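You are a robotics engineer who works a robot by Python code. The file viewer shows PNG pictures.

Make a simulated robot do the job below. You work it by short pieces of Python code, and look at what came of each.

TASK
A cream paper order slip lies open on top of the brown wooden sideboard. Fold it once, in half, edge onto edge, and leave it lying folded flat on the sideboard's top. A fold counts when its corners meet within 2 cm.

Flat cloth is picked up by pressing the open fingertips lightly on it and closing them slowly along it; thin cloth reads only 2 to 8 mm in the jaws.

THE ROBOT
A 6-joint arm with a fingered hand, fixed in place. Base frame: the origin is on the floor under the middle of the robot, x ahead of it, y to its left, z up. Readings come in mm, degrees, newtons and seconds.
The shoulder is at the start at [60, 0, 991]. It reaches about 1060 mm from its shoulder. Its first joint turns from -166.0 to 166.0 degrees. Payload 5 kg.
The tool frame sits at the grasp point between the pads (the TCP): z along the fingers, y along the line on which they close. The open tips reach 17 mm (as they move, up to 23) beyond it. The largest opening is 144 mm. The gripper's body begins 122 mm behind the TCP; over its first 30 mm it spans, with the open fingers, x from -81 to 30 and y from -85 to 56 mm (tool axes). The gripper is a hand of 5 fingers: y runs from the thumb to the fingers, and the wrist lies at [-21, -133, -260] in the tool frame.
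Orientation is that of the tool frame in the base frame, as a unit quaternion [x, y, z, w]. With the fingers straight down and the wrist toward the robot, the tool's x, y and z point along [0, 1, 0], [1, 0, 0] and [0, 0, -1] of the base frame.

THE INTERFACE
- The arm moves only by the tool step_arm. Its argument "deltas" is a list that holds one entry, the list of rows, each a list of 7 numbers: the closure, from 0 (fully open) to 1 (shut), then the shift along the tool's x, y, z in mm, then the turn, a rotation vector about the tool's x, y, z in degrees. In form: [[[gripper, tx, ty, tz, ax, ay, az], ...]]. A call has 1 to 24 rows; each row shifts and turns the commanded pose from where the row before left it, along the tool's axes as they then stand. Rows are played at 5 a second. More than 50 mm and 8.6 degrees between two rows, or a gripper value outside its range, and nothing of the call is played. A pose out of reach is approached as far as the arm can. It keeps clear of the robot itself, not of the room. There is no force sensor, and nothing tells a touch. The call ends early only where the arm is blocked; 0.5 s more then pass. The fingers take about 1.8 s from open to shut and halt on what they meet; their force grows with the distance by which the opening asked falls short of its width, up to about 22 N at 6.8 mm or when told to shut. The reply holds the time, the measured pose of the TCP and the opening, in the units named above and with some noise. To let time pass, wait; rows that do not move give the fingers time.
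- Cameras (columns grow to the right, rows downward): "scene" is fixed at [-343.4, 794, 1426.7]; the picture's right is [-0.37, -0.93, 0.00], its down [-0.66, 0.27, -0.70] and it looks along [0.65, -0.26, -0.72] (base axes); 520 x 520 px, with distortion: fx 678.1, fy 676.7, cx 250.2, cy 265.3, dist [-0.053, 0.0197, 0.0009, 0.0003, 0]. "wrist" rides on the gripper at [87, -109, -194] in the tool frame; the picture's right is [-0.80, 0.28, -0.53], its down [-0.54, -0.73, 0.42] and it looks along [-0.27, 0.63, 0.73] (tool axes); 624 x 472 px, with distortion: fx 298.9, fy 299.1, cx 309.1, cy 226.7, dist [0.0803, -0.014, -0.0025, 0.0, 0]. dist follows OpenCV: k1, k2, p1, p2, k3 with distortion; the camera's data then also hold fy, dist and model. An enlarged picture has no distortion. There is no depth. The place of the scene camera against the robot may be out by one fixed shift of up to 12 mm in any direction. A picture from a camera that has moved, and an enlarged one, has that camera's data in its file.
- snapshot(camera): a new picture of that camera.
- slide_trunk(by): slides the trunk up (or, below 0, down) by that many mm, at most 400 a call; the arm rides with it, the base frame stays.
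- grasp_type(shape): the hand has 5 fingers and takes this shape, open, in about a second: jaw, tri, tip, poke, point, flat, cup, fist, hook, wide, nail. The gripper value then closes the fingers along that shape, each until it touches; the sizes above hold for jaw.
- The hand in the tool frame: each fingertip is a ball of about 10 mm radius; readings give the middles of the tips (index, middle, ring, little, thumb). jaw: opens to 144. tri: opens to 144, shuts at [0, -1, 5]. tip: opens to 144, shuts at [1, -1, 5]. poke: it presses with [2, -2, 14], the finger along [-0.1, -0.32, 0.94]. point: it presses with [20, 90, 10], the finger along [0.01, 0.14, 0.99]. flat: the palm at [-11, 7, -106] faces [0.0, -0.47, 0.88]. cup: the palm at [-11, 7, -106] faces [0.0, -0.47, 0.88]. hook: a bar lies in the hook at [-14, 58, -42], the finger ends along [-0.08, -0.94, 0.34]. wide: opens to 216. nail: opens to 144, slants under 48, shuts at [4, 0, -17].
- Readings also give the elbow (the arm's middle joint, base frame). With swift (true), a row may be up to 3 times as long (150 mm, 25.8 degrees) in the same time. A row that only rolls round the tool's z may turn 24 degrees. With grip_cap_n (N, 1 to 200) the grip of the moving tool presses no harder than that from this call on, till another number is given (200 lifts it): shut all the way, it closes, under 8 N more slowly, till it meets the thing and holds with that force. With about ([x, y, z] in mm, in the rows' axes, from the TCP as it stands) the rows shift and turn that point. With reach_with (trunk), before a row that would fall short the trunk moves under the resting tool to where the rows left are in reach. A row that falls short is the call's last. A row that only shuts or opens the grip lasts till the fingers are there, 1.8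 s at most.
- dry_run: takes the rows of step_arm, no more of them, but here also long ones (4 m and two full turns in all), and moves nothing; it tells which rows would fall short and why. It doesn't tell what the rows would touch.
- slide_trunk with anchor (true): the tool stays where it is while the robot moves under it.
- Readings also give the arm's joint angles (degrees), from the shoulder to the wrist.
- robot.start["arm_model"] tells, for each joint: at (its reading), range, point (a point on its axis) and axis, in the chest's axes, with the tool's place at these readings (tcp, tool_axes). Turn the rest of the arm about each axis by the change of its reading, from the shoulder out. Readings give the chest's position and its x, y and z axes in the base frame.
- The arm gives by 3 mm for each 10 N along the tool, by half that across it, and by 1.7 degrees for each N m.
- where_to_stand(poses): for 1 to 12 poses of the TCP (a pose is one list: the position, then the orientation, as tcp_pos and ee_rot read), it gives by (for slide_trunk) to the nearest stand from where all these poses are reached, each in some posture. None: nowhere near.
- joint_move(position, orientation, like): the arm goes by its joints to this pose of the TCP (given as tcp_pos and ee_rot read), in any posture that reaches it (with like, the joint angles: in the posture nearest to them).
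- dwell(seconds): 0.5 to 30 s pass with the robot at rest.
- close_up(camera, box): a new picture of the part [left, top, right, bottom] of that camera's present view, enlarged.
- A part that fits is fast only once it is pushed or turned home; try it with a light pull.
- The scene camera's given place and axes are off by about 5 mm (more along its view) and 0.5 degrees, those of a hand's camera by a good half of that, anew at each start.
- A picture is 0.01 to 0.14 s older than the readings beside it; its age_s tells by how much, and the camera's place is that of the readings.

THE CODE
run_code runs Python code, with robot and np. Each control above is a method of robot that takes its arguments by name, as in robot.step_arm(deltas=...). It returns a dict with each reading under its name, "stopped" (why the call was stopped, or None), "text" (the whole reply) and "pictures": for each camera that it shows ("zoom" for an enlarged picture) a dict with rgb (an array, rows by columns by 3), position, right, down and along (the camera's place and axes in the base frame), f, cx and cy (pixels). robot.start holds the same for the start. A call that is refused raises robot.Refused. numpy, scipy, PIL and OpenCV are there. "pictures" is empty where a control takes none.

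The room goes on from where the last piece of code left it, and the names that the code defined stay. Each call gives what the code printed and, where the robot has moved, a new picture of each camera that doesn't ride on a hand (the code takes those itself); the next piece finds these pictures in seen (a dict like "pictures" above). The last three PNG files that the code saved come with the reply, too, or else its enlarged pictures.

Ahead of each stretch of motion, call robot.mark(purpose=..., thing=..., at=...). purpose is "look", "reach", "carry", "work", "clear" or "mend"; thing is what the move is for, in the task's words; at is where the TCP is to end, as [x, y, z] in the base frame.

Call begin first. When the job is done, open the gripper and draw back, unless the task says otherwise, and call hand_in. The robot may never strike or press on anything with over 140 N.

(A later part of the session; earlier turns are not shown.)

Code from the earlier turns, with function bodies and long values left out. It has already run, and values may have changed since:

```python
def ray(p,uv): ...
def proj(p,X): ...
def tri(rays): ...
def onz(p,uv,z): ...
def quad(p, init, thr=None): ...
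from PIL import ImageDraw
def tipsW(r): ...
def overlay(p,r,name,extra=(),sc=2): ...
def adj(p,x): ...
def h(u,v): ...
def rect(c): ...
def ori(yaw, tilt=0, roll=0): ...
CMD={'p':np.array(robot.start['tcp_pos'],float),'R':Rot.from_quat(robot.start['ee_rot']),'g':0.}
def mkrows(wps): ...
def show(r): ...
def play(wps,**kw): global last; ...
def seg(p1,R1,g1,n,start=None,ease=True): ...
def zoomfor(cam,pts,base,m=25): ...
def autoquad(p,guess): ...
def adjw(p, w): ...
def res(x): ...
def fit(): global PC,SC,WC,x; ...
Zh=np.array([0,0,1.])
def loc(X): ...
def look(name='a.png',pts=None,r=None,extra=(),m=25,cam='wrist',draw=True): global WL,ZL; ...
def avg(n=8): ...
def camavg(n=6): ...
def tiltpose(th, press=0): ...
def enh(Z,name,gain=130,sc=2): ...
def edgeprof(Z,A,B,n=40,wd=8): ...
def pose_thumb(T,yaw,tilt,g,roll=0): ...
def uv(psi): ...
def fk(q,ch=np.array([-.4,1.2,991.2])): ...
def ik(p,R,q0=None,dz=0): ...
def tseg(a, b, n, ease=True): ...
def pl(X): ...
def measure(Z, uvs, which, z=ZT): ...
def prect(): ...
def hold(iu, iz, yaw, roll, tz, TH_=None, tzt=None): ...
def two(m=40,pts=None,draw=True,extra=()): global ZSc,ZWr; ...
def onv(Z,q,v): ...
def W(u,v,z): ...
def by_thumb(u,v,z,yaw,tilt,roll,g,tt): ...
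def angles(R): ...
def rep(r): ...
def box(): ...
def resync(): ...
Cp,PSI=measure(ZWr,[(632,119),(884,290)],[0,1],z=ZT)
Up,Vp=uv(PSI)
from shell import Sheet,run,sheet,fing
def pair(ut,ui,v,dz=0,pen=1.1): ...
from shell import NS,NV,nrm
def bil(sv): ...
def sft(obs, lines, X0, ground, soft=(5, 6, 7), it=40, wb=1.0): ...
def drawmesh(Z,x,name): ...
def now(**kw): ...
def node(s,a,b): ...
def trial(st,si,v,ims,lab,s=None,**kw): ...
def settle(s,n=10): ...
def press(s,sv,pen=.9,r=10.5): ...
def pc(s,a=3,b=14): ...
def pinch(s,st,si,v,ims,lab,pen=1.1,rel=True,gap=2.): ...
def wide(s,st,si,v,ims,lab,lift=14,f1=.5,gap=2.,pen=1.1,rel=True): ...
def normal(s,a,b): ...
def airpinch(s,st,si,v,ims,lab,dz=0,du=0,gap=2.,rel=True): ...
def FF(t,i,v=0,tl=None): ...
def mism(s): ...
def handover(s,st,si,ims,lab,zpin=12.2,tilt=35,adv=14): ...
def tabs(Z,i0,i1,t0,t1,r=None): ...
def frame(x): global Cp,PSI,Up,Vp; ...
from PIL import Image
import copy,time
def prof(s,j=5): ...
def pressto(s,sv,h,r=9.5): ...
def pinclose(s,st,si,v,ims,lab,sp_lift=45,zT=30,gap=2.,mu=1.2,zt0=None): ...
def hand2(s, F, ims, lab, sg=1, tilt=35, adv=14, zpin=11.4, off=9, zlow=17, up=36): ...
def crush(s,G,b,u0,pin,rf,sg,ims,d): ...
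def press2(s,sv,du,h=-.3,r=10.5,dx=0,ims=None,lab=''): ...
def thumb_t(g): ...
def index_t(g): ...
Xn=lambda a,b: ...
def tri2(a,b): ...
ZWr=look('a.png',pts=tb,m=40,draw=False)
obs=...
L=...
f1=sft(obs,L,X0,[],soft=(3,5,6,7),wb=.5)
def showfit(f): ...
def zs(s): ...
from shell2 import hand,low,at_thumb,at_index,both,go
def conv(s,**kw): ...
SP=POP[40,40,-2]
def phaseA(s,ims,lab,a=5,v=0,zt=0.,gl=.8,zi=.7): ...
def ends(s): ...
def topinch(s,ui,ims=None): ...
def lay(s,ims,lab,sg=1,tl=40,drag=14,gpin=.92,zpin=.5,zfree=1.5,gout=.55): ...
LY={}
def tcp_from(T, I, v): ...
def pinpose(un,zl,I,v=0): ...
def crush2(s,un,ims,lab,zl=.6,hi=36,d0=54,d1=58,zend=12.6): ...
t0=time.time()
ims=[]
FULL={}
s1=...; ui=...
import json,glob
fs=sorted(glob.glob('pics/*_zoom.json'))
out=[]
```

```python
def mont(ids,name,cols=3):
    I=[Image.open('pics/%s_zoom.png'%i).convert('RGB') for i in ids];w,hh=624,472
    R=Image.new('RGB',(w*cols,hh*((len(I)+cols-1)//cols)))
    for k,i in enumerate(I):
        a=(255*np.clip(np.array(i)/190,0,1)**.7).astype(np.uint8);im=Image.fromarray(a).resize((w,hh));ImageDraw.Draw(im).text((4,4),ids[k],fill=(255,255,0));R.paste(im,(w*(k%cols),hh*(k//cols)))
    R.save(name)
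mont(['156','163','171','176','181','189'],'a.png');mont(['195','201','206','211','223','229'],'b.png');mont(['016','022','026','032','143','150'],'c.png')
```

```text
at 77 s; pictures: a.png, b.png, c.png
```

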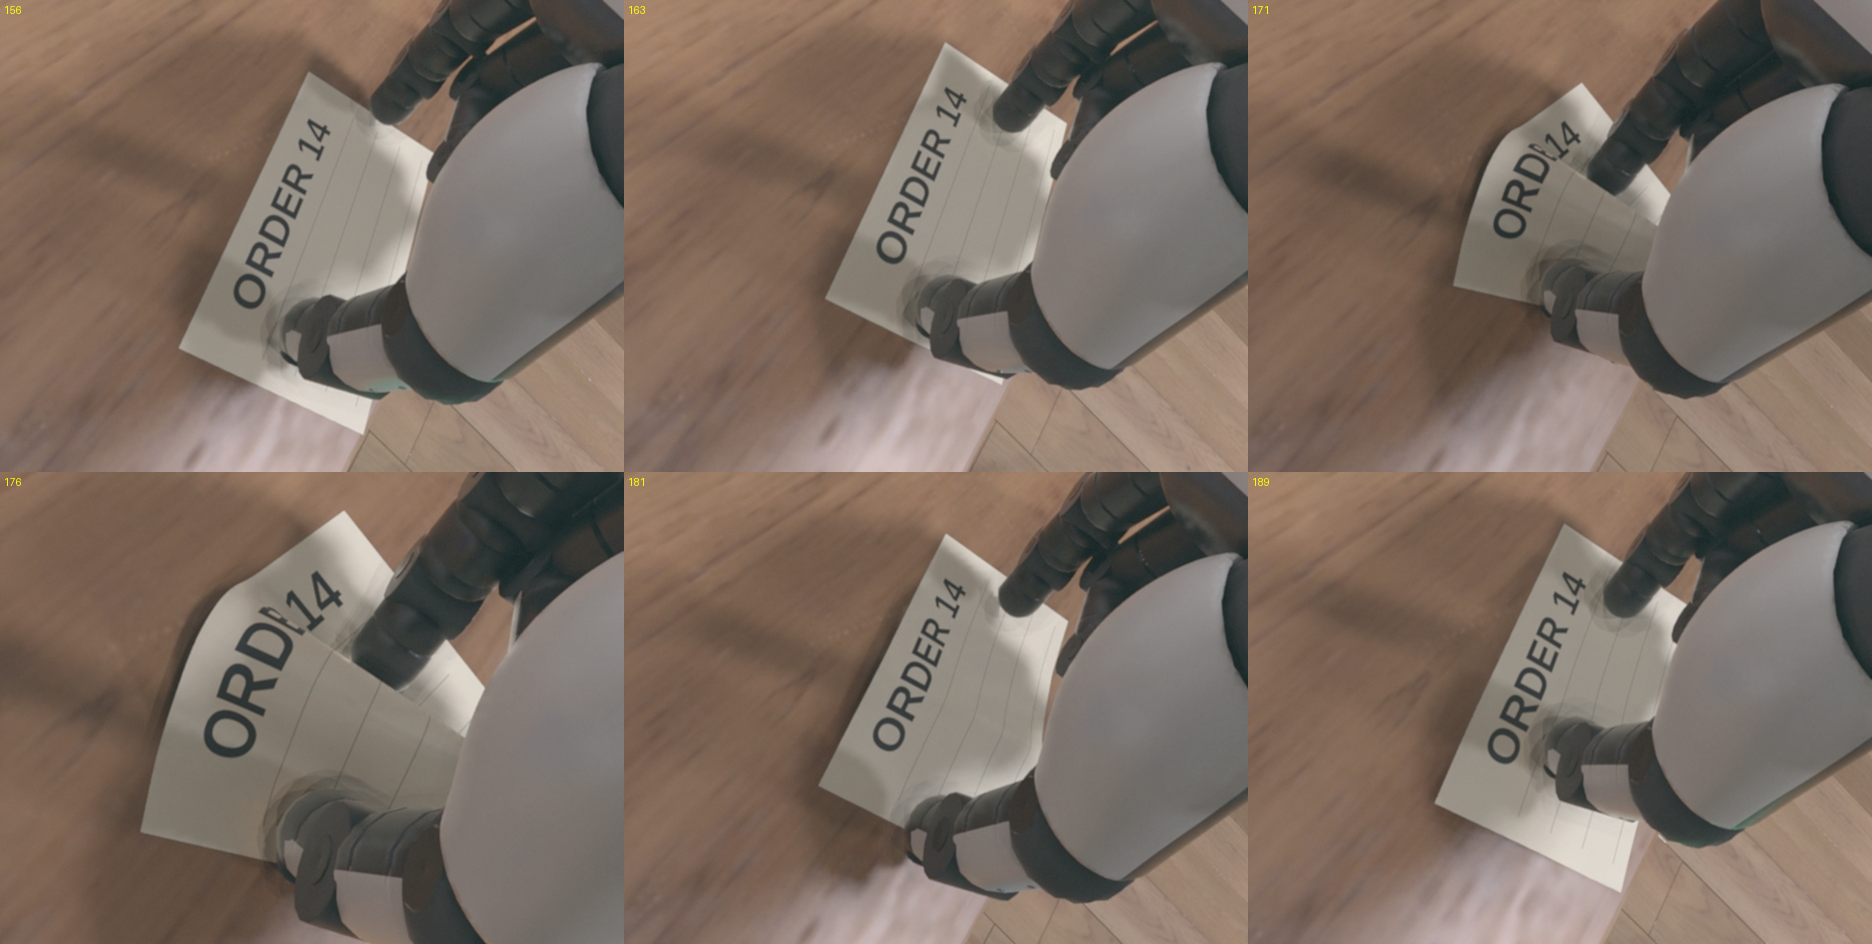

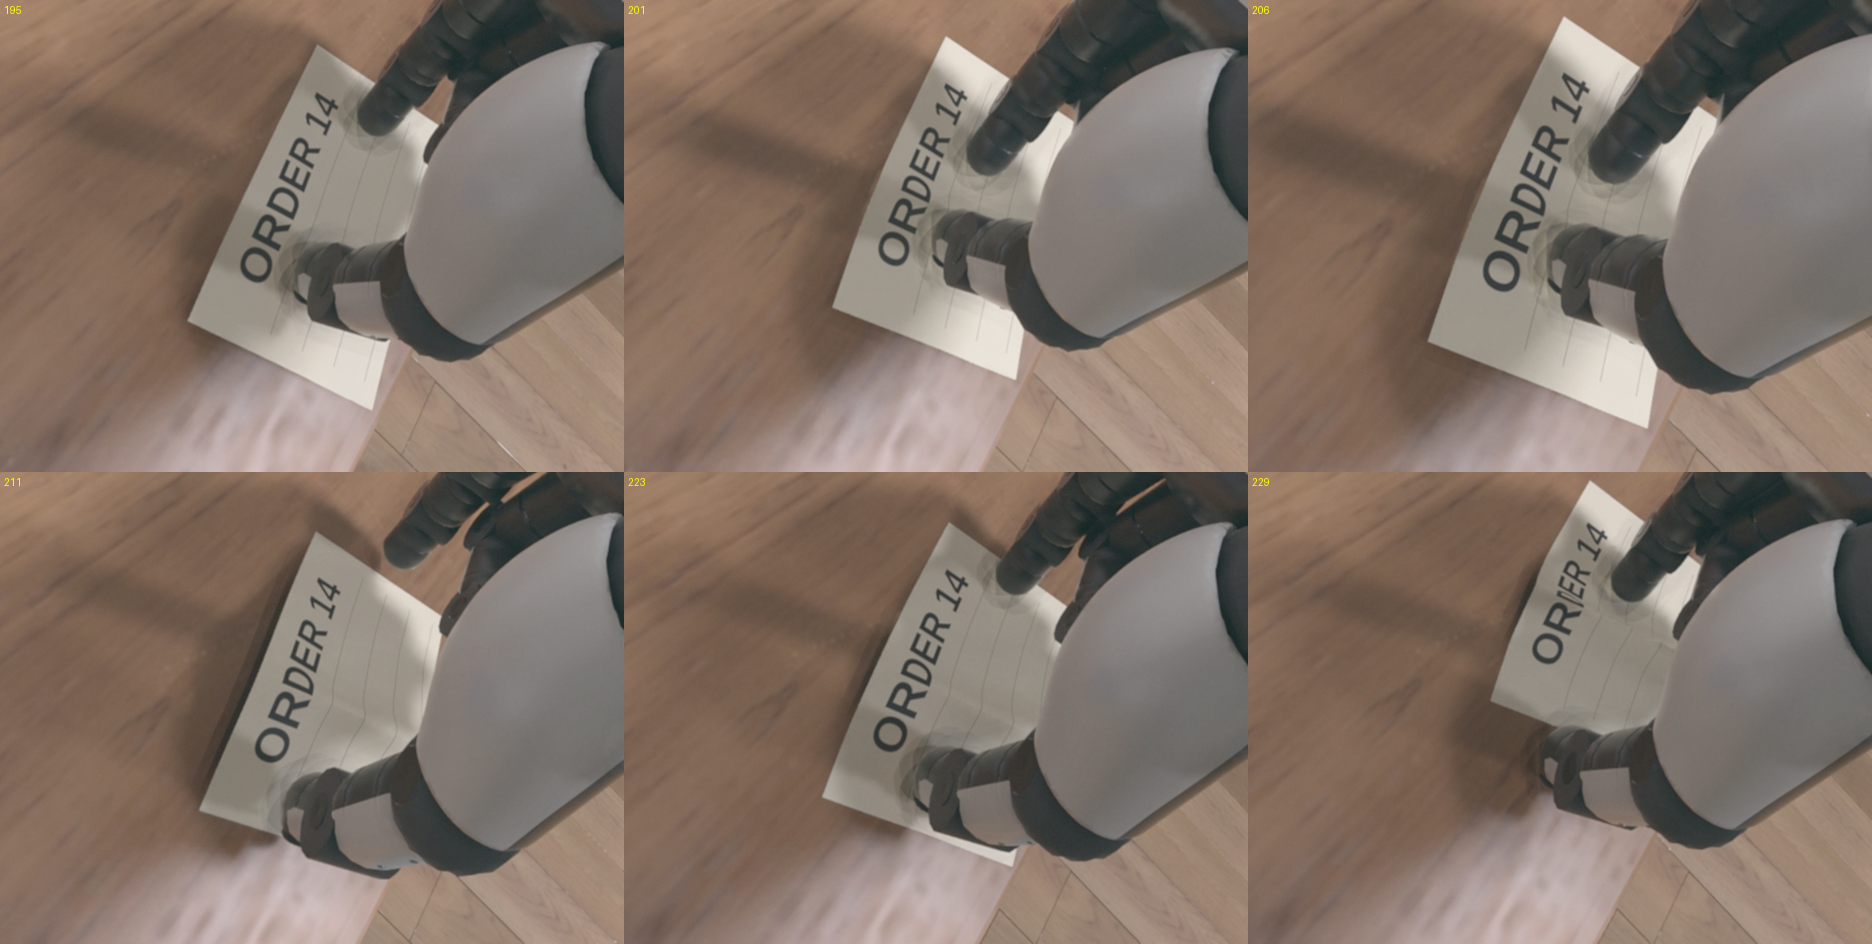

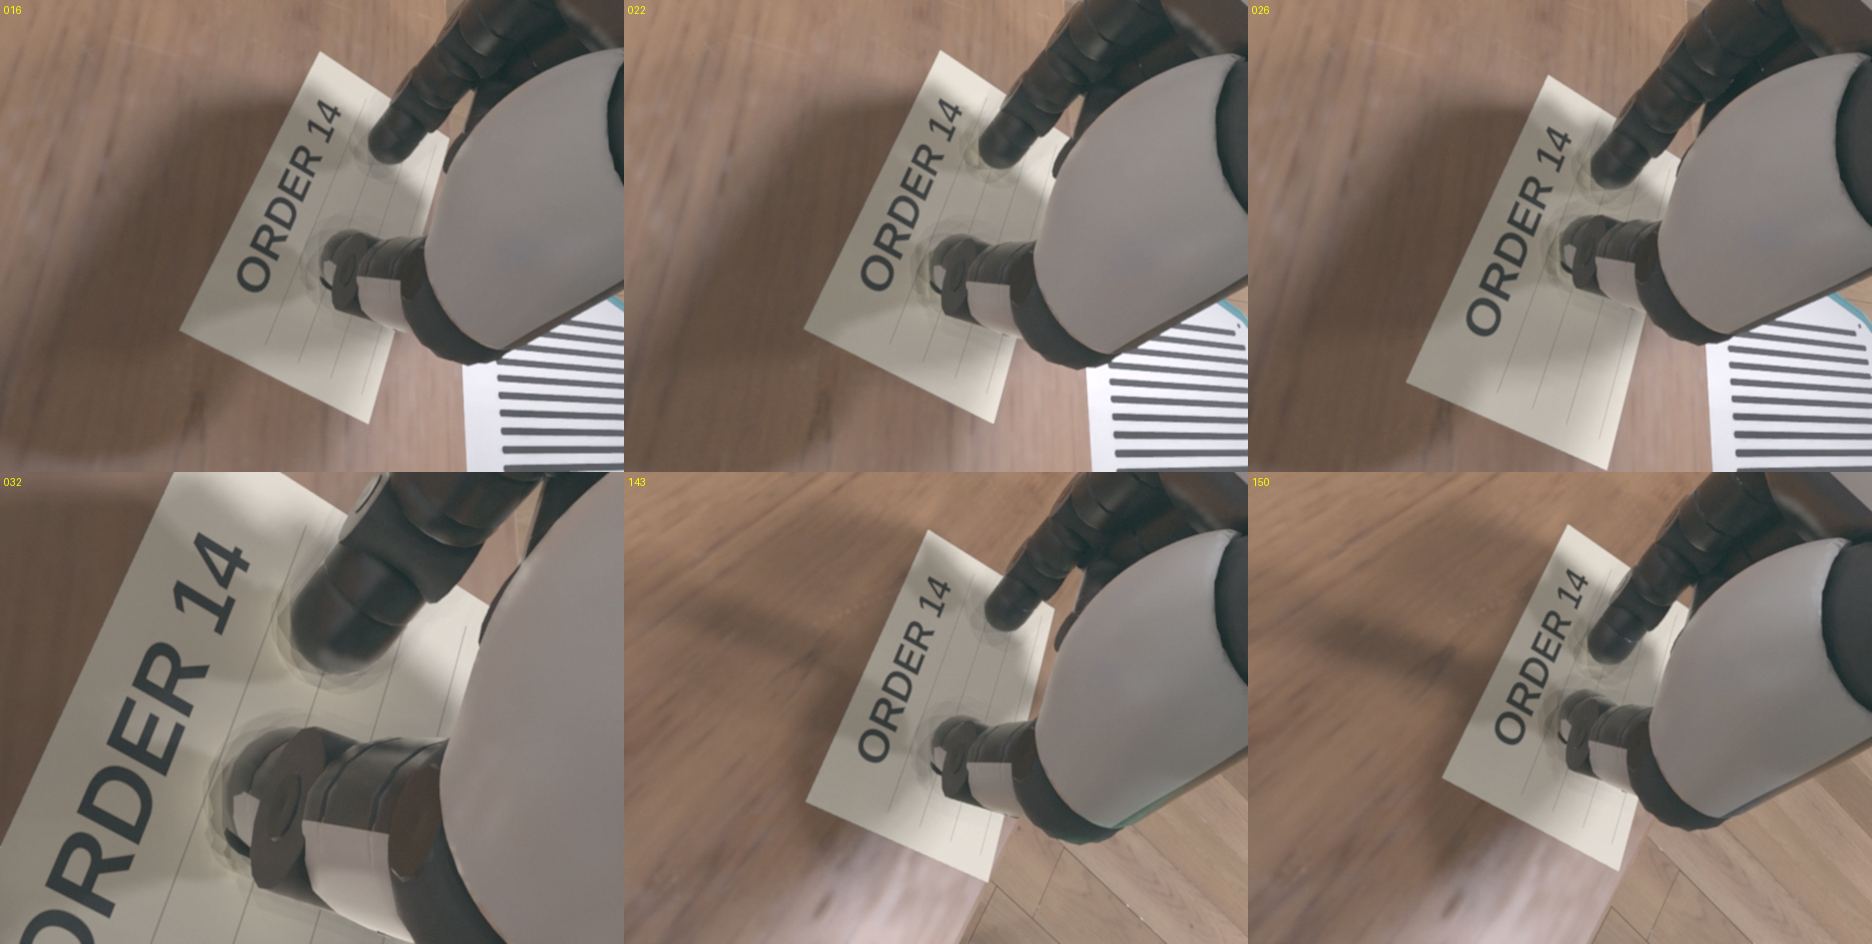

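```python
def phaseD(s,ims,lab,st=-48,si=47,v=0,gl=.84,zt=.6,zi=.6):
    ut=node(s,st,v)[0];ui=node(s,si,v)[0];g0=(164.8-(ui-ut))/144;ui+=hand(0,0,0,0,g0)[4][0][0]-hand(0,0,0,0,g0)[3][0][0]
    s.P=both(ui,16,16,v,g0);s.F=None;s.mun=1.1;go(s,both(ui,zt,zi,v,g0));ims.append(s.draw(lab+' down g%.2f'%g0))
    for k,g in enumerate(np.linspace(g0,gl,6)[1:]):
        go(s,both(ui,zt,zi,v,g),step=.8)
        if k in(0,4):ims.append(s.draw('g%.2f'%g))
    s.mun=.4;return ui
def topinchD(s,ui,ims,zl=18):
    go(s,both(ui,1,.6,0,.9));go(s,both(ui,zl*.4,zl*.4,0,.96));go(s,both(ui,zl,zl,0,.995));ims.append(s.draw('pinch'))
def lay2(s,ims,lab,tl=35,drag=16,gpin=.92,zpin=.8,zfree=2,gout=.62,z1=24,adv=3):
    u,v,z,_,g=s.P;un=hand(*s.P)[4][0][0]
    go(s,at_index(un,z1,v,tl*.5,g));go(s,at_index(un,z1-4,v,tl,g));go(s,at_index(un+drag,1.5,v,tl,g));ims.append(s.draw(lab+' laid'))
    up=hand(*s.P)[1][0][0]+adv
    go(s,both(up,zpin,zfree,v,gpin,'thumb'));ims.append(s.draw('pin'));print(lab,'pin',ends(s),'nail',round(up,1))
    for gg in np.linspace(gpin,gout,4)[1:]:go(s,both(up,zpin,zfree,v,gg,'thumb'))
    ims.append(s.draw('fallen'));print(lab,'fallen',ends(s),'fold',s.x[8*NV+5].round(1));return up
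t0=time.time();ims=[];FD={}
for mut in(.35,.7):
    s=conv(SP,mut=mut);ui=phaseD(s,ims,'mut%.1f'%mut);topinchD(s,ui,ims);print(ends(s));pc(s,1,16);s1=copy.deepcopy(s)
    un=lay2(s,ims,'');FD[mut]=(s1,copy.deepcopy(s),un);ims.append(Image.new('RGB',(320,330),'white'))
sheet(ims,'sim.png',4);print(time.time()-t0)
```

```text
ends -s [35.5 -2.   0.7] +s [52.9  2.   0.6] d [-18.4 -17.4 -18.8]
[[  0.   0.   0.   0. -33.  83. -10.  68.   0.   0.   0.   0.   0.   0.   0.]
 [  0.   0.   0.   0. -16.  75. -11.  71.   0.   0.   0.   0.   0.   0.   0.]
 [  0.   0.   0.   0.  -7.  62.  -9.  73.   0.   0.   0.   0.   0.   0.   0.]
 [  0.   0.   0.   0.  -1.  30.  -3.  73.   0.   0.   0.   0.   0.   0.   0.]
 [  0.   0.   0.   0.  -5.  51.  -0.  75.   0.   0.   0.   0.   0.   0.   0.]]
 pin ends -s [41.3 -2.2  1.7] +s [41.1  1.2  0.4] d [ 2.6  0.2 -2.4] nail 47.0
 fallen ends -s [40.7 -1.9  2. ] +s [40.8  1.3  0.6] d [ 2.5 -0.  -2.9] fold [97.3  0.2 15.8]
ends -s [18.2 -4.3  0.6] +s [48.2  2.   0.6] d [-27.3 -29.9 -32.4]
[[  0.   0.   0.   0. -33.  85. -10.  24.  62.   0.   0.   0.   0.   0.   0.]
 [  0.   0.   0.   0. -16.  77. -11.  28.  66.   0.   0.   0.   0.   0.   0.]
 [  0.   0.   0.  -1.  -7.  63.  -9.  28.  68.   0.   0.   0.   0.   0.   0.]
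 [  0.   0.   0.  -2.  -1.  30.  -3.  27.  68.   0.   0.   0.   0.   0.   0.]
 [  0.   0.   0.  -1.  -5.  48.  -0.  28.  67.   0.   0.   0.   0.   0.   0.]]
 pin ends -s [33.1 -5.   1.3] +s [41.6 -0.4  0.4] d [ -5.3  -8.5 -12.1] nail 47.0
 fallen ends -s [32.9 -5.1  1.9] +s [41.7 -0.6  0.5] d [ -6.2  -8.8 -11.5] fold [90.9 -0.5 13.9]
42.94160866737366
at 77 s; pictures: sim.png
```

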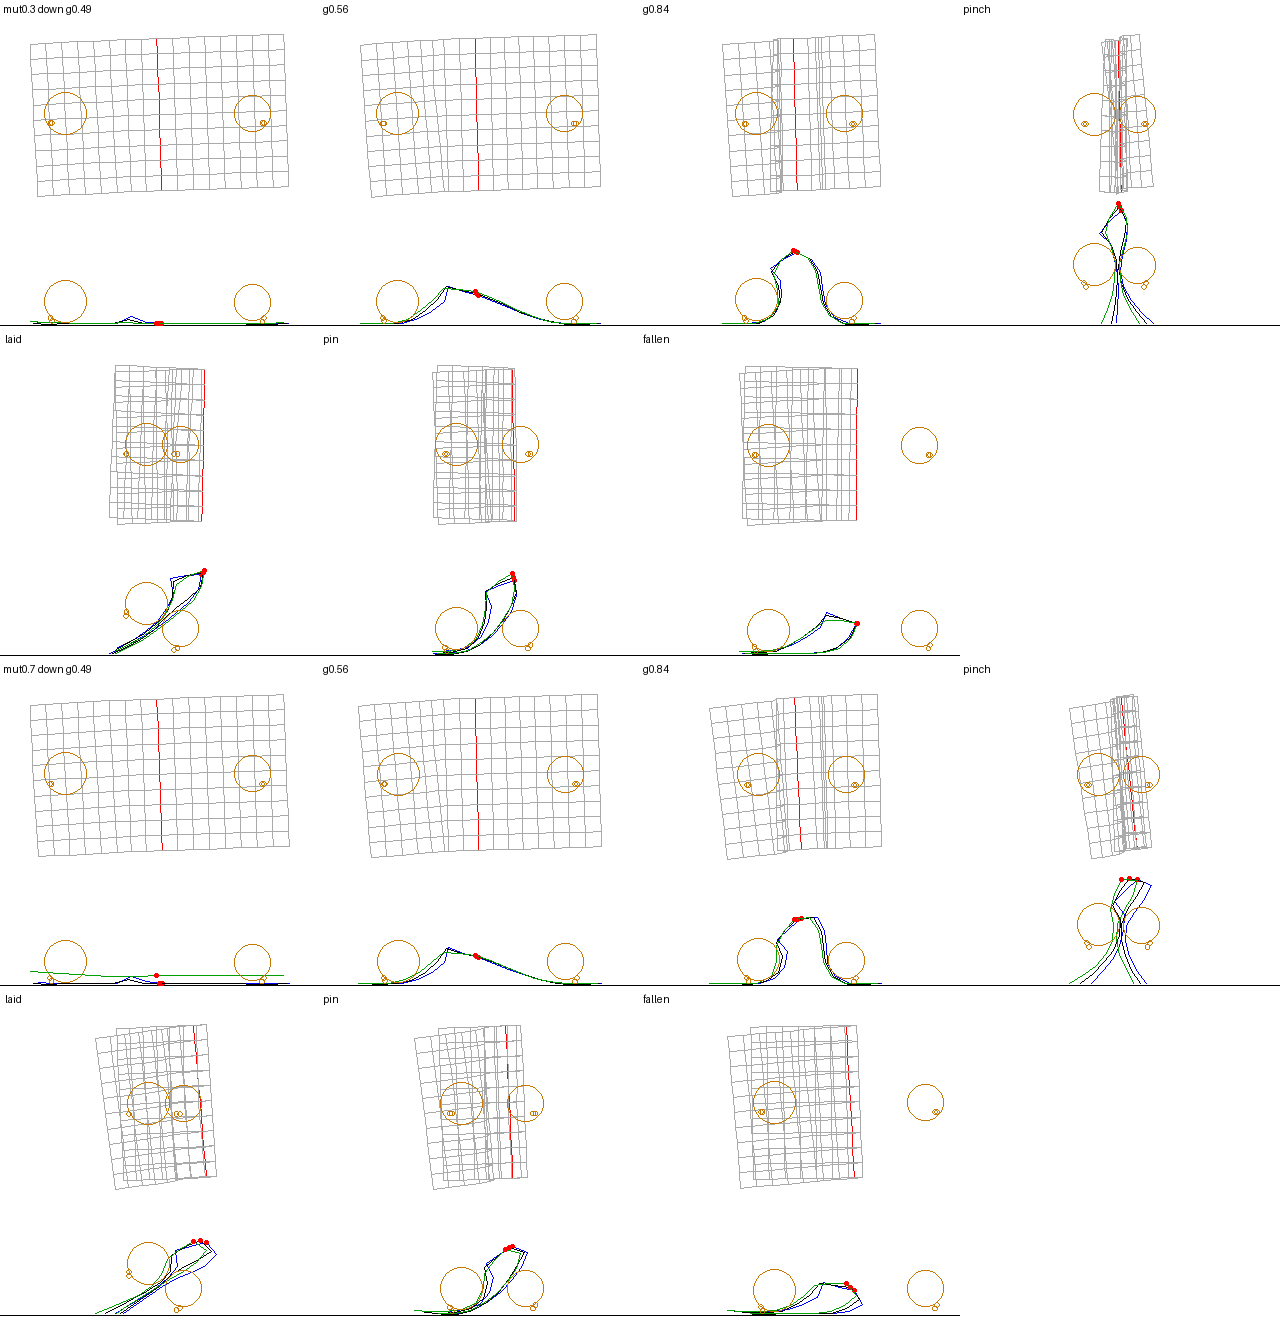

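```python
frame(f1.x)
g0=.485;Rr=ori(PSI,-.4,0)
p0=W(0,0,0);p0[2]=829.5
robot.mark(purpose='reach',thing='cream paper order slip',at=[float(p0[0]),float(p0[1]),817.])
mid=(W(22,3,43),ori(PSI,-1.5,0),.33)
w=seg(*mid,5,ease=False);w+=seg(p0,Rr,g0,4,start=mid)
for p,R,g in w:print(pl(p+R.apply(thumb_t(g))),pl(p+R.apply(index_t(g))))
r=play(w,grip_cap_n=4);rep(r)
tb=np.array([W(u,v,z) for u in(-68,68) for v in(-42,42) for z in(0,18)])
two(8,pts=tb);
```

```text
frame [167.5 718.9 799. ] 18.996067441830537
[-22.5   7.5  39.6] [129.3   5.7  44.4]
[-26.2   6.4  39.3] [116.9   5.2  43. ]
[-30.    5.2  38.8] [104.6   4.6  41.6]
[-33.7   4.1  38.4] [92.2  3.9 40.3]
[-37.4   3.   37.8] [79.9  3.3 39. ]
[-39.6   2.4  35.5] [73.1  2.7 36.2]
[-42.9   1.5  32.1] [63.2  1.8 32.1]
[-46.1   0.6  28.7] [53.4  0.9 28.1]
[-48.4   0.   26.3] [46.6  0.3 25.3]
t 79.2 tcp [168.3, 721.2, 829.7] err [0.8 2.3 0.2] [-0.1  0.2 -0.1] gap 79.5 g 0.485 stopped None
   index [-0.4, 49.5, 6.2] thumb [0.7, -50.9, 4.4] | world [215.2 737.1 824. ] [120.  705.2 824.8]
index [51.   1.6 25. ] thumb [-49.4   2.5  25.8] middle [-12.7, -4.5, -67.5] [-91.1, 41.8, 0.0, 73.3, -61.5, 69.6, 73.5]
at 79 s; pictures: scene, a.png, b.png
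```

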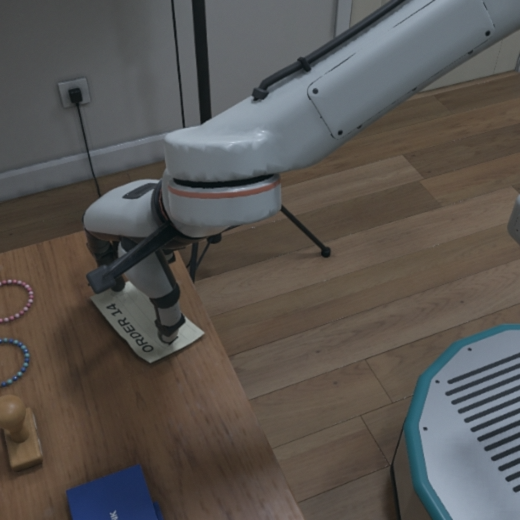

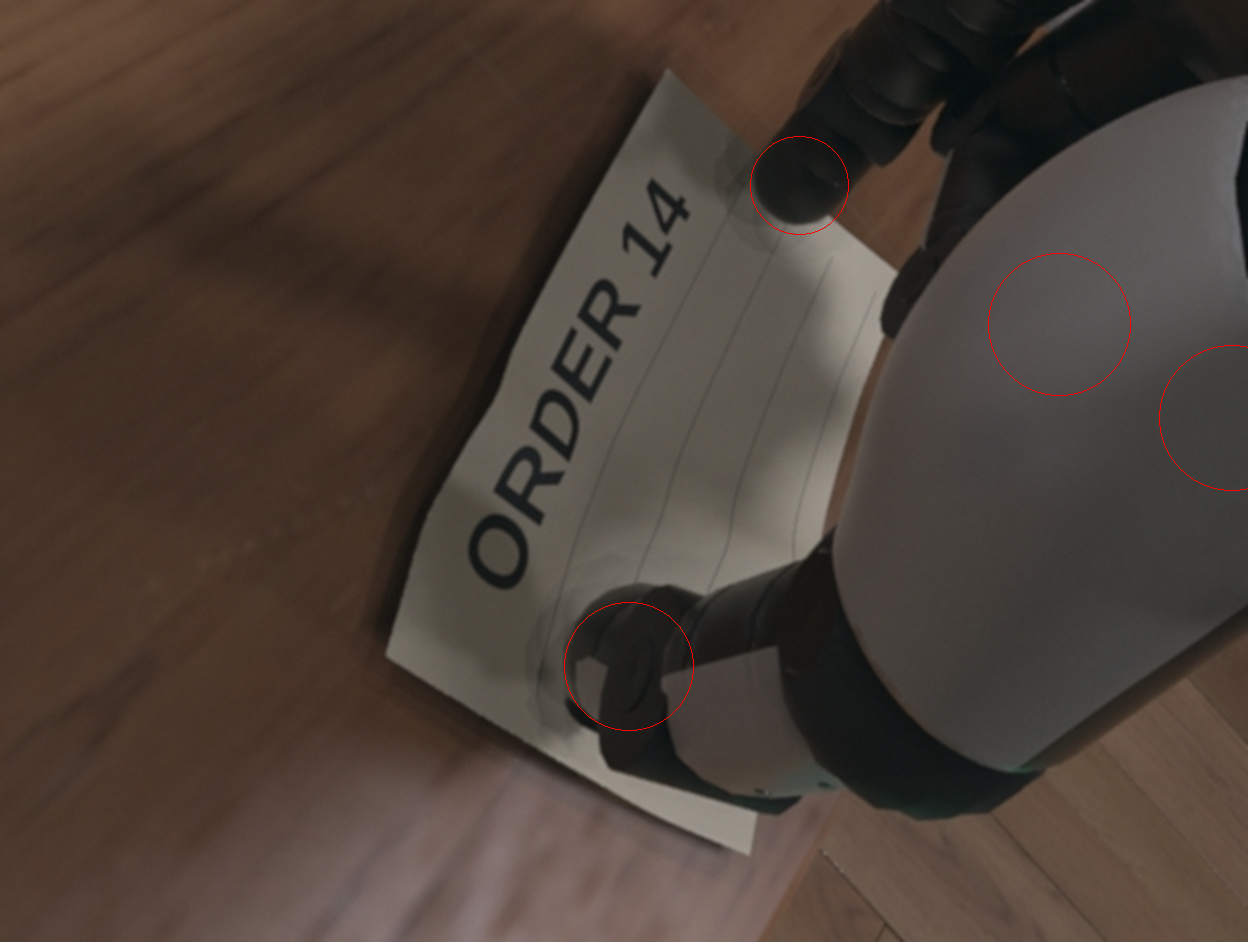

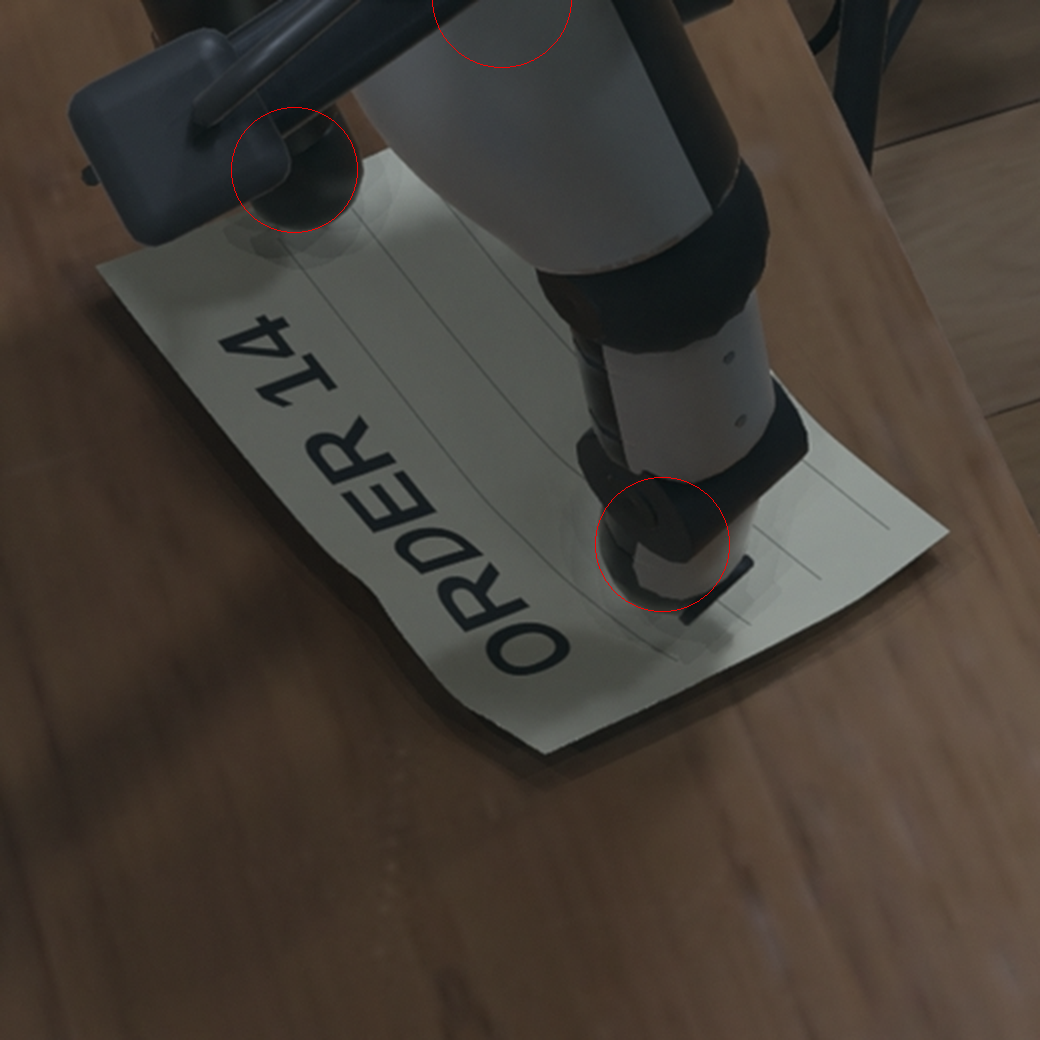

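```python
obs2=[(ZWr,(668,68),(63.5,38.1)),(ZWr,(386,654),(-63.5,38.1)),(ZWr,(750,855),(-63.5,-38.1)),(ZWr,(831,257),(56,-18.3)),(ZWr,(875,292),(56,-32))]
for o in obs:
    if o[0] is not ZWr and o[0]['position'][0]<-200:o[0]['w']=.4
f2=sft(obs+obs2,L,f1.x,[],soft=(3,5,6,7),wb=1.)
showfit(f2);drawmesh(ZWr,f2.x,'a.png')
```

```text
rms 0.89
z
[[ 5.  4.  4.  3.  2.  5.  9.  4.  4.  4.  4.  3.  1.  1.  3.  4.  4.]
 [ 4.  3.  2.  1.  1.  3.  6.  2.  3.  2.  2.  1.  0.  1.  3.  4.  5.]
 [ 6.  4.  2.  1.  1.  1.  3.  1.  1.  1.  1.  2.  3.  5.  6.  7.  8.]
 [11.  9.  6.  3.  3.  2.  2.  3.  3.  5.  6.  7.  9. 10. 11. 12. 13.]
 [15. 12.  9.  6.  7.  8.  9.  9.  8.  9. 11. 12. 13. 14. 15. 16. 17.]]
corners [-60.9 -39.2   4.9] [-61.1  35.7  15.1] [ 62.2 -40.    3.8] [63.3 35.1 17.1] mid [-61.8  -1.3   5.8] [0.2 0.1 0.9] [63.1 -2.1  8.4]
at 79 s; pictures: a.png
```

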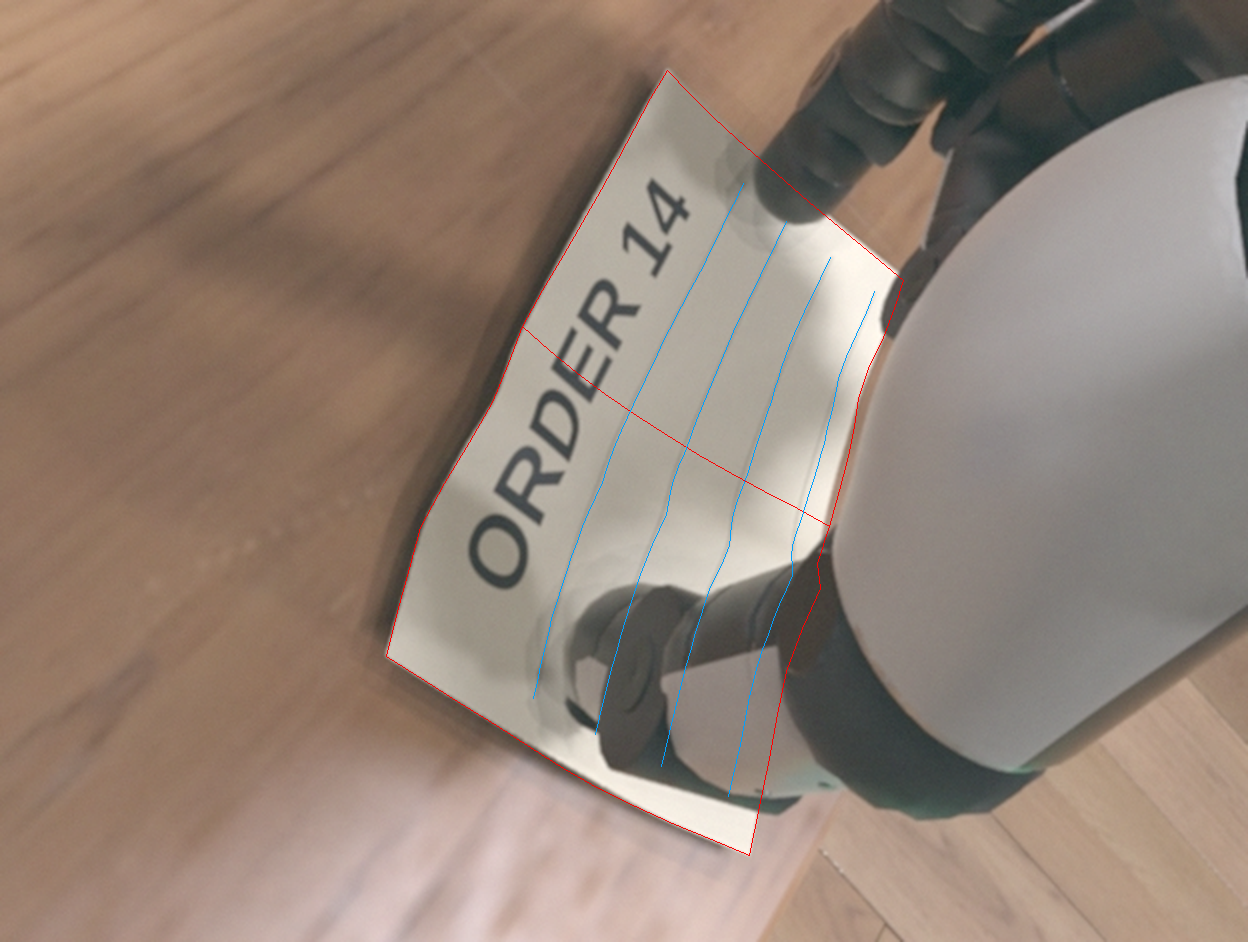

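```python
pD=p0-Vp*3.;pD[2]=816.0
a=(np.array([*pD[:2],822.]),Rr,.53)
w=seg(*a,3,ease=False)+seg(pD,Rr,.53,4,start=a)
r=play(w);rep(r);two(8,pts=tb);
```

```text
t 81.0 tcp [168.7, 718.1, 818.4] err [0.2 2.  2.4] [ 0.   0.3 -0.1] gap 66.6 g 0.53 stopped None
   index [-0.3, 43.9, 6.2] thumb [0.6, -44.7, 4.3] | world [210.3 732.2 812.5] [126.3 704.1 813.8]
index [44.8 -1.3 13.5] thumb [-43.8  -0.6  14.8] middle [-12.7, -4.5, -67.5] [-90.9, 42.0, 0.0, 74.7, -61.4, 68.0, 75.1]
at 81 s; pictures: scene, a.png, b.png
```

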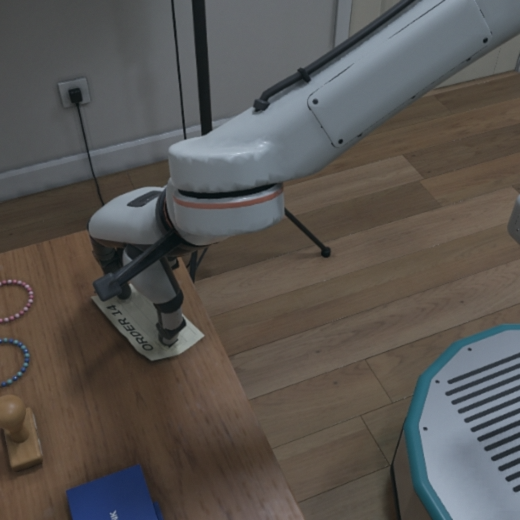

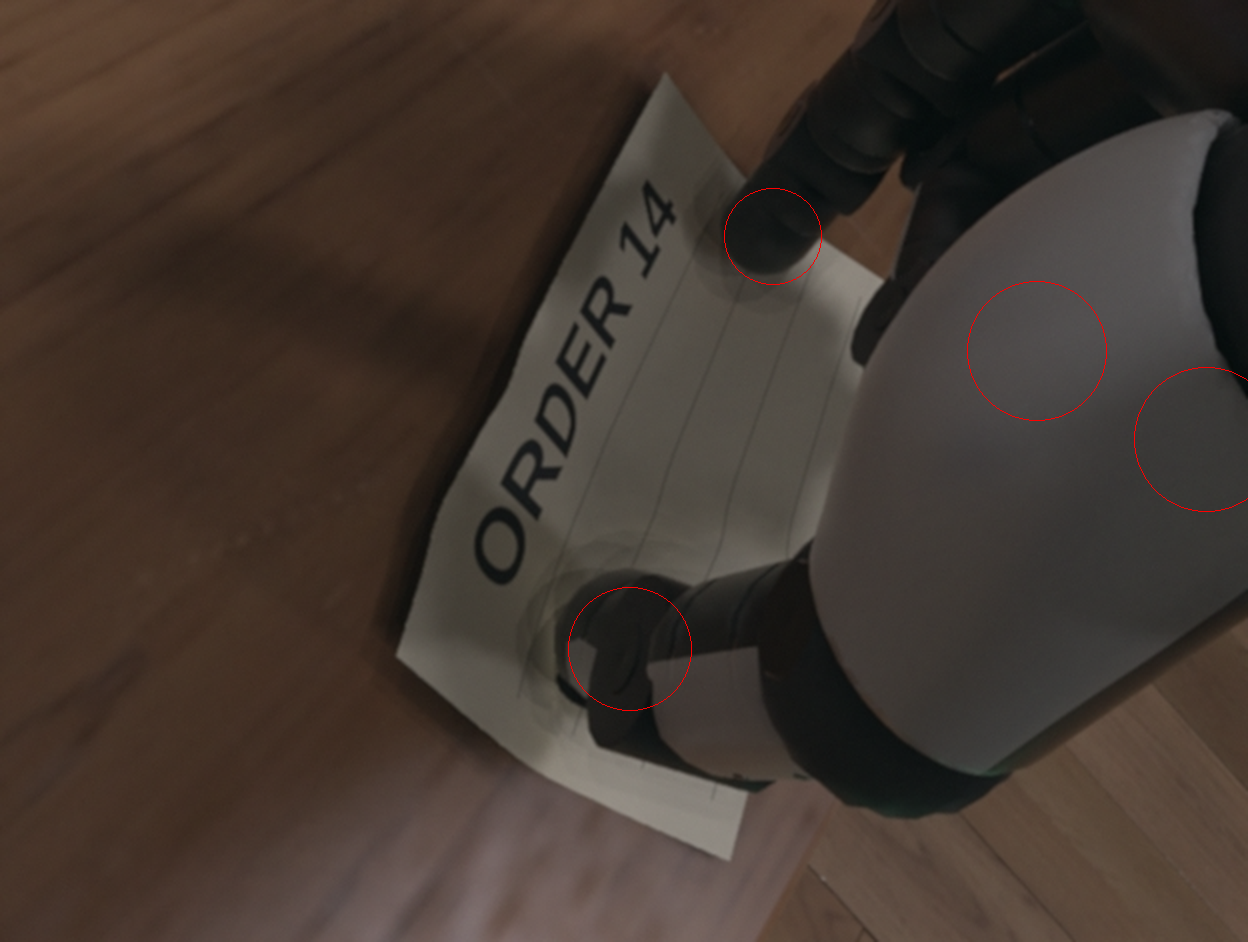

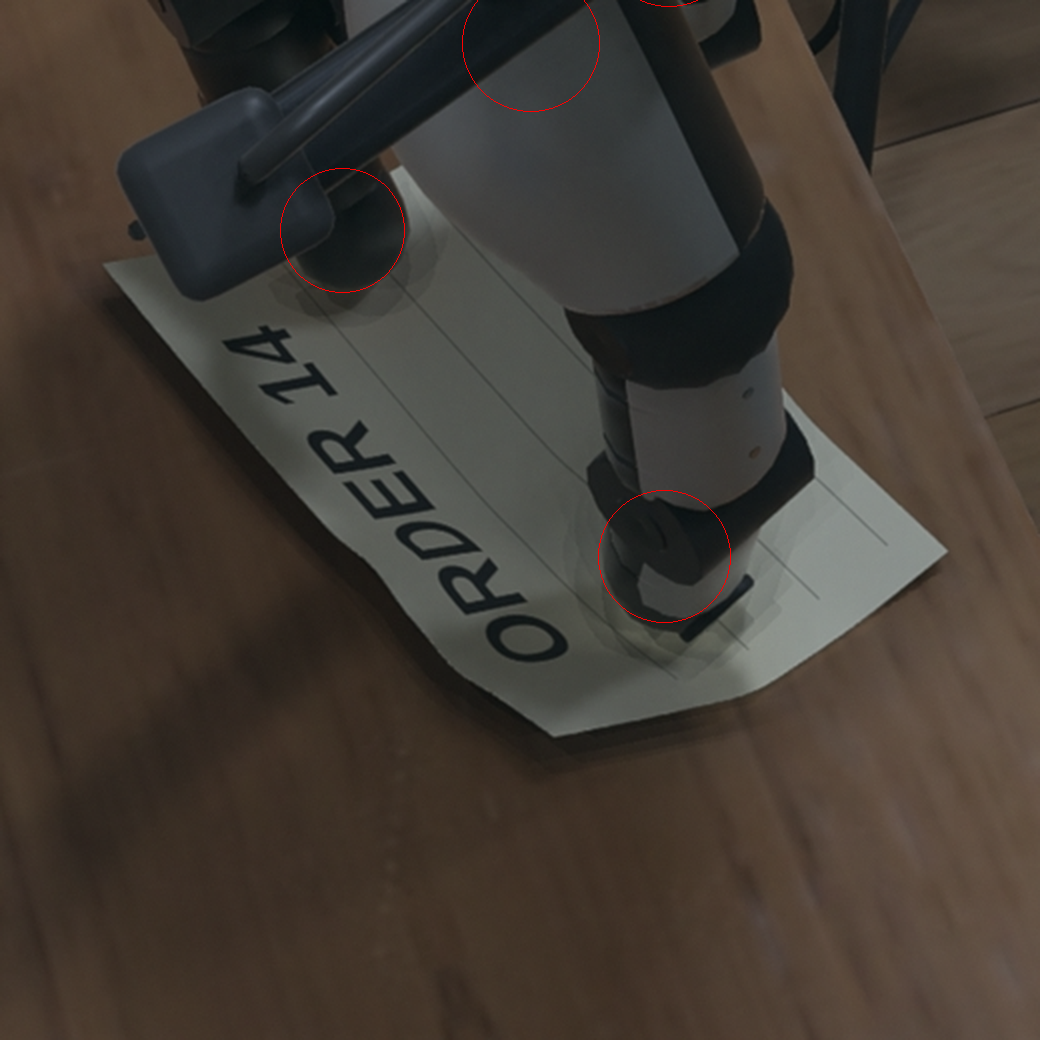

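```python
robot.mark(purpose='work',thing='cream paper order slip',at=list(map(float,pD+Up*33)))
def closeto(g1,n,dz=0,tilt=None,du=0):
    R1=CMD['R'] if tilt is None else ori(PSI,tilt,0);p1=CMD['p']+Up*(72*(g1-CMD['g'])+du)+Zh*dz
    return seg(p1,R1,g1,n,ease=False)
r=play(closeto(.62,6));rep(r)
tb=np.array([W(u,v,z) for u in(-62,68) for v in(-42,42) for z in(0,35)]);two(8,pts=tb);
```

```text
t 82.7 tcp [174.0, 721.2, 816.5] err [-0.6  3.   0.5] [ 0.1  0.4 -0.1] gap 52.1 g 0.62 stopped None
   index [-0.3, 34.1, 5.7] thumb [-0.2, -36.4, 3.6] | world [206.3 732.1 811. ] [139.7 709.1 812.7]
index [41.  -0.2 12. ] thumb [-29.5  -0.2  13.7] middle [-13.2, -5.1, -75.8] [-90.4, 42.4, 0.0, 74.0, -61.2, 67.8, 74.4]
at 83 s; pictures: scene, a.png, b.png
```

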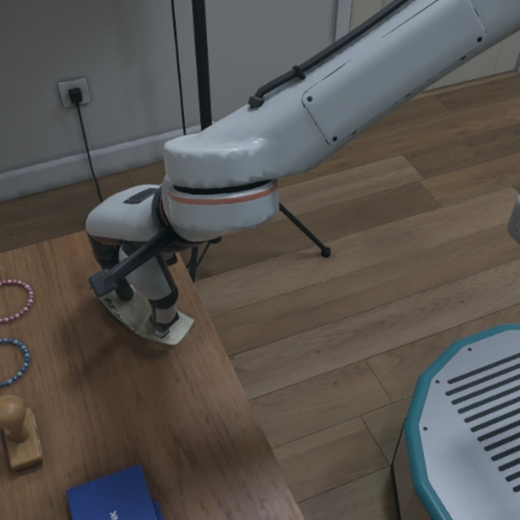

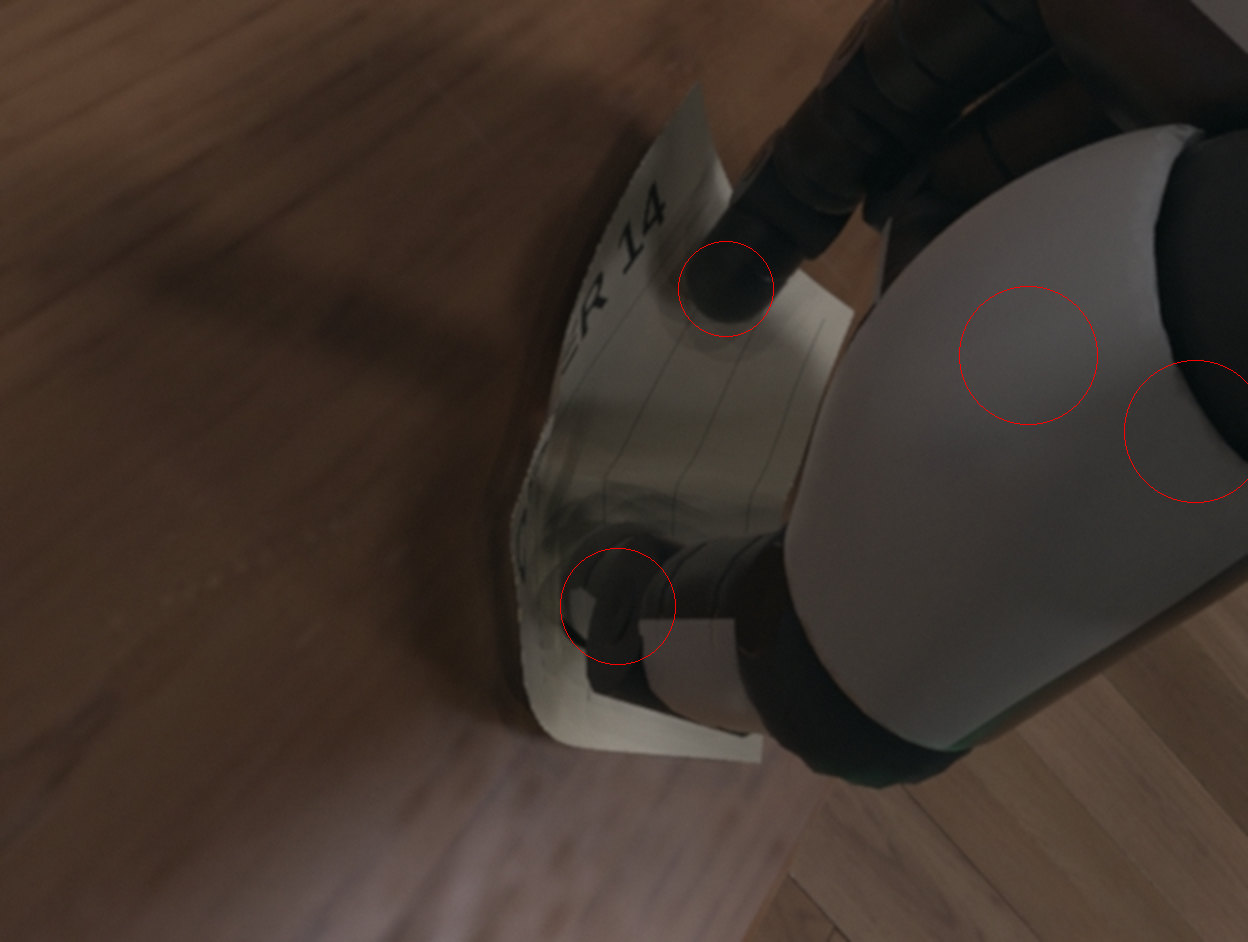

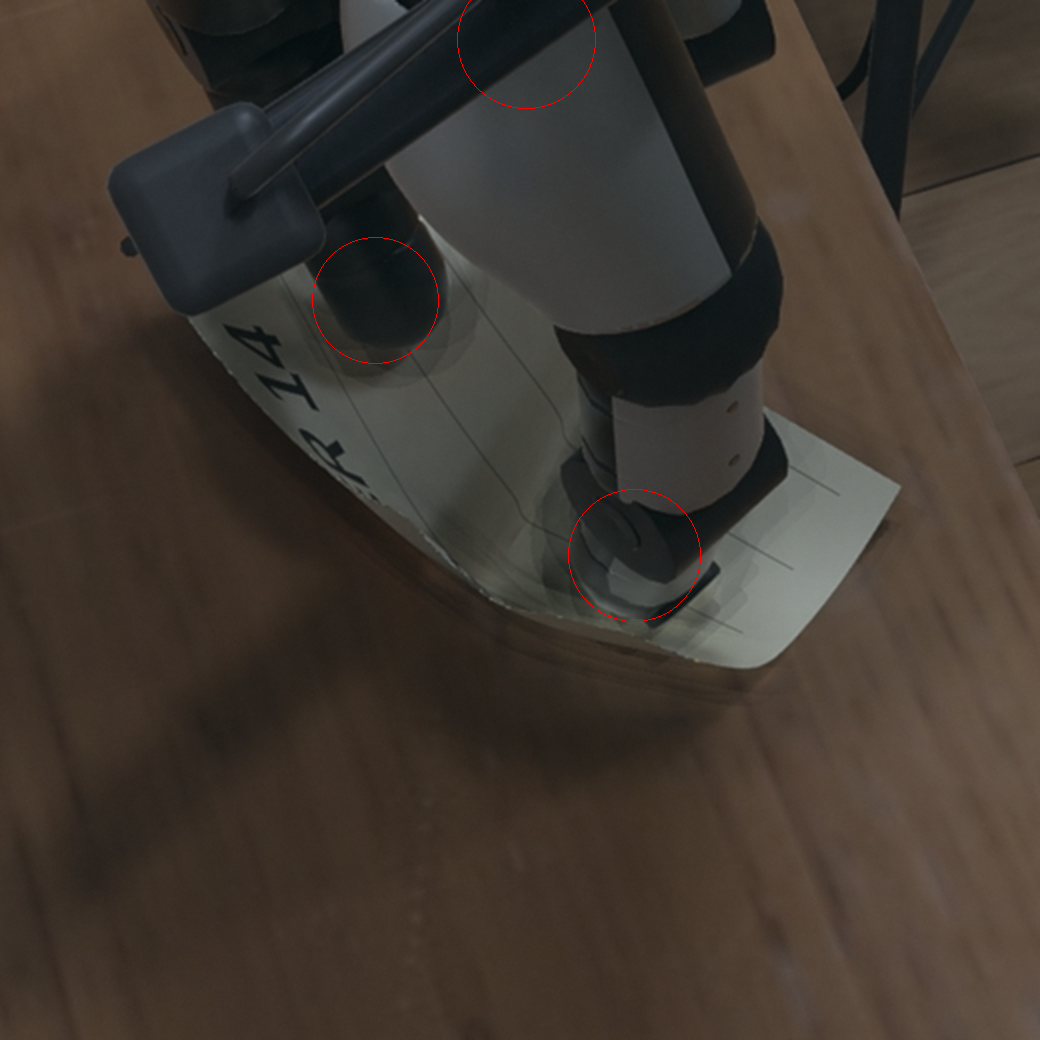

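```python
robot.mark(purpose='mend',thing='cream paper order slip',at=list(map(float,pD+Zh*22)))
w=closeto(.53,4);a=w[-1];w+=seg(a[0]+Zh*22,a[1],.52,4,start=a)
r=play(w);rep(r);two(8,pts=tb);
```

```text
t 84.8 tcp [168.4, 718.7, 839.4] err [-0.1  2.6  1.4] [-0.1  0.3 -0.2] gap 68.3 g 0.52 stopped None
   index [0.3, 43.8, 5.1] thumb [-0.6, -45.9, 4.1] | world [209.7 733.4 834.7] [125.3 703.1 834.9]
index [44.6 -0.  35.7] thumb [-45.1  -1.3  35.9] middle [-12.6, -6.2, -68.0] [-91.0, 40.6, 0.0, 73.9, -61.3, 70.0, 72.9]
at 85 s; pictures: scene, a.png, b.png
```

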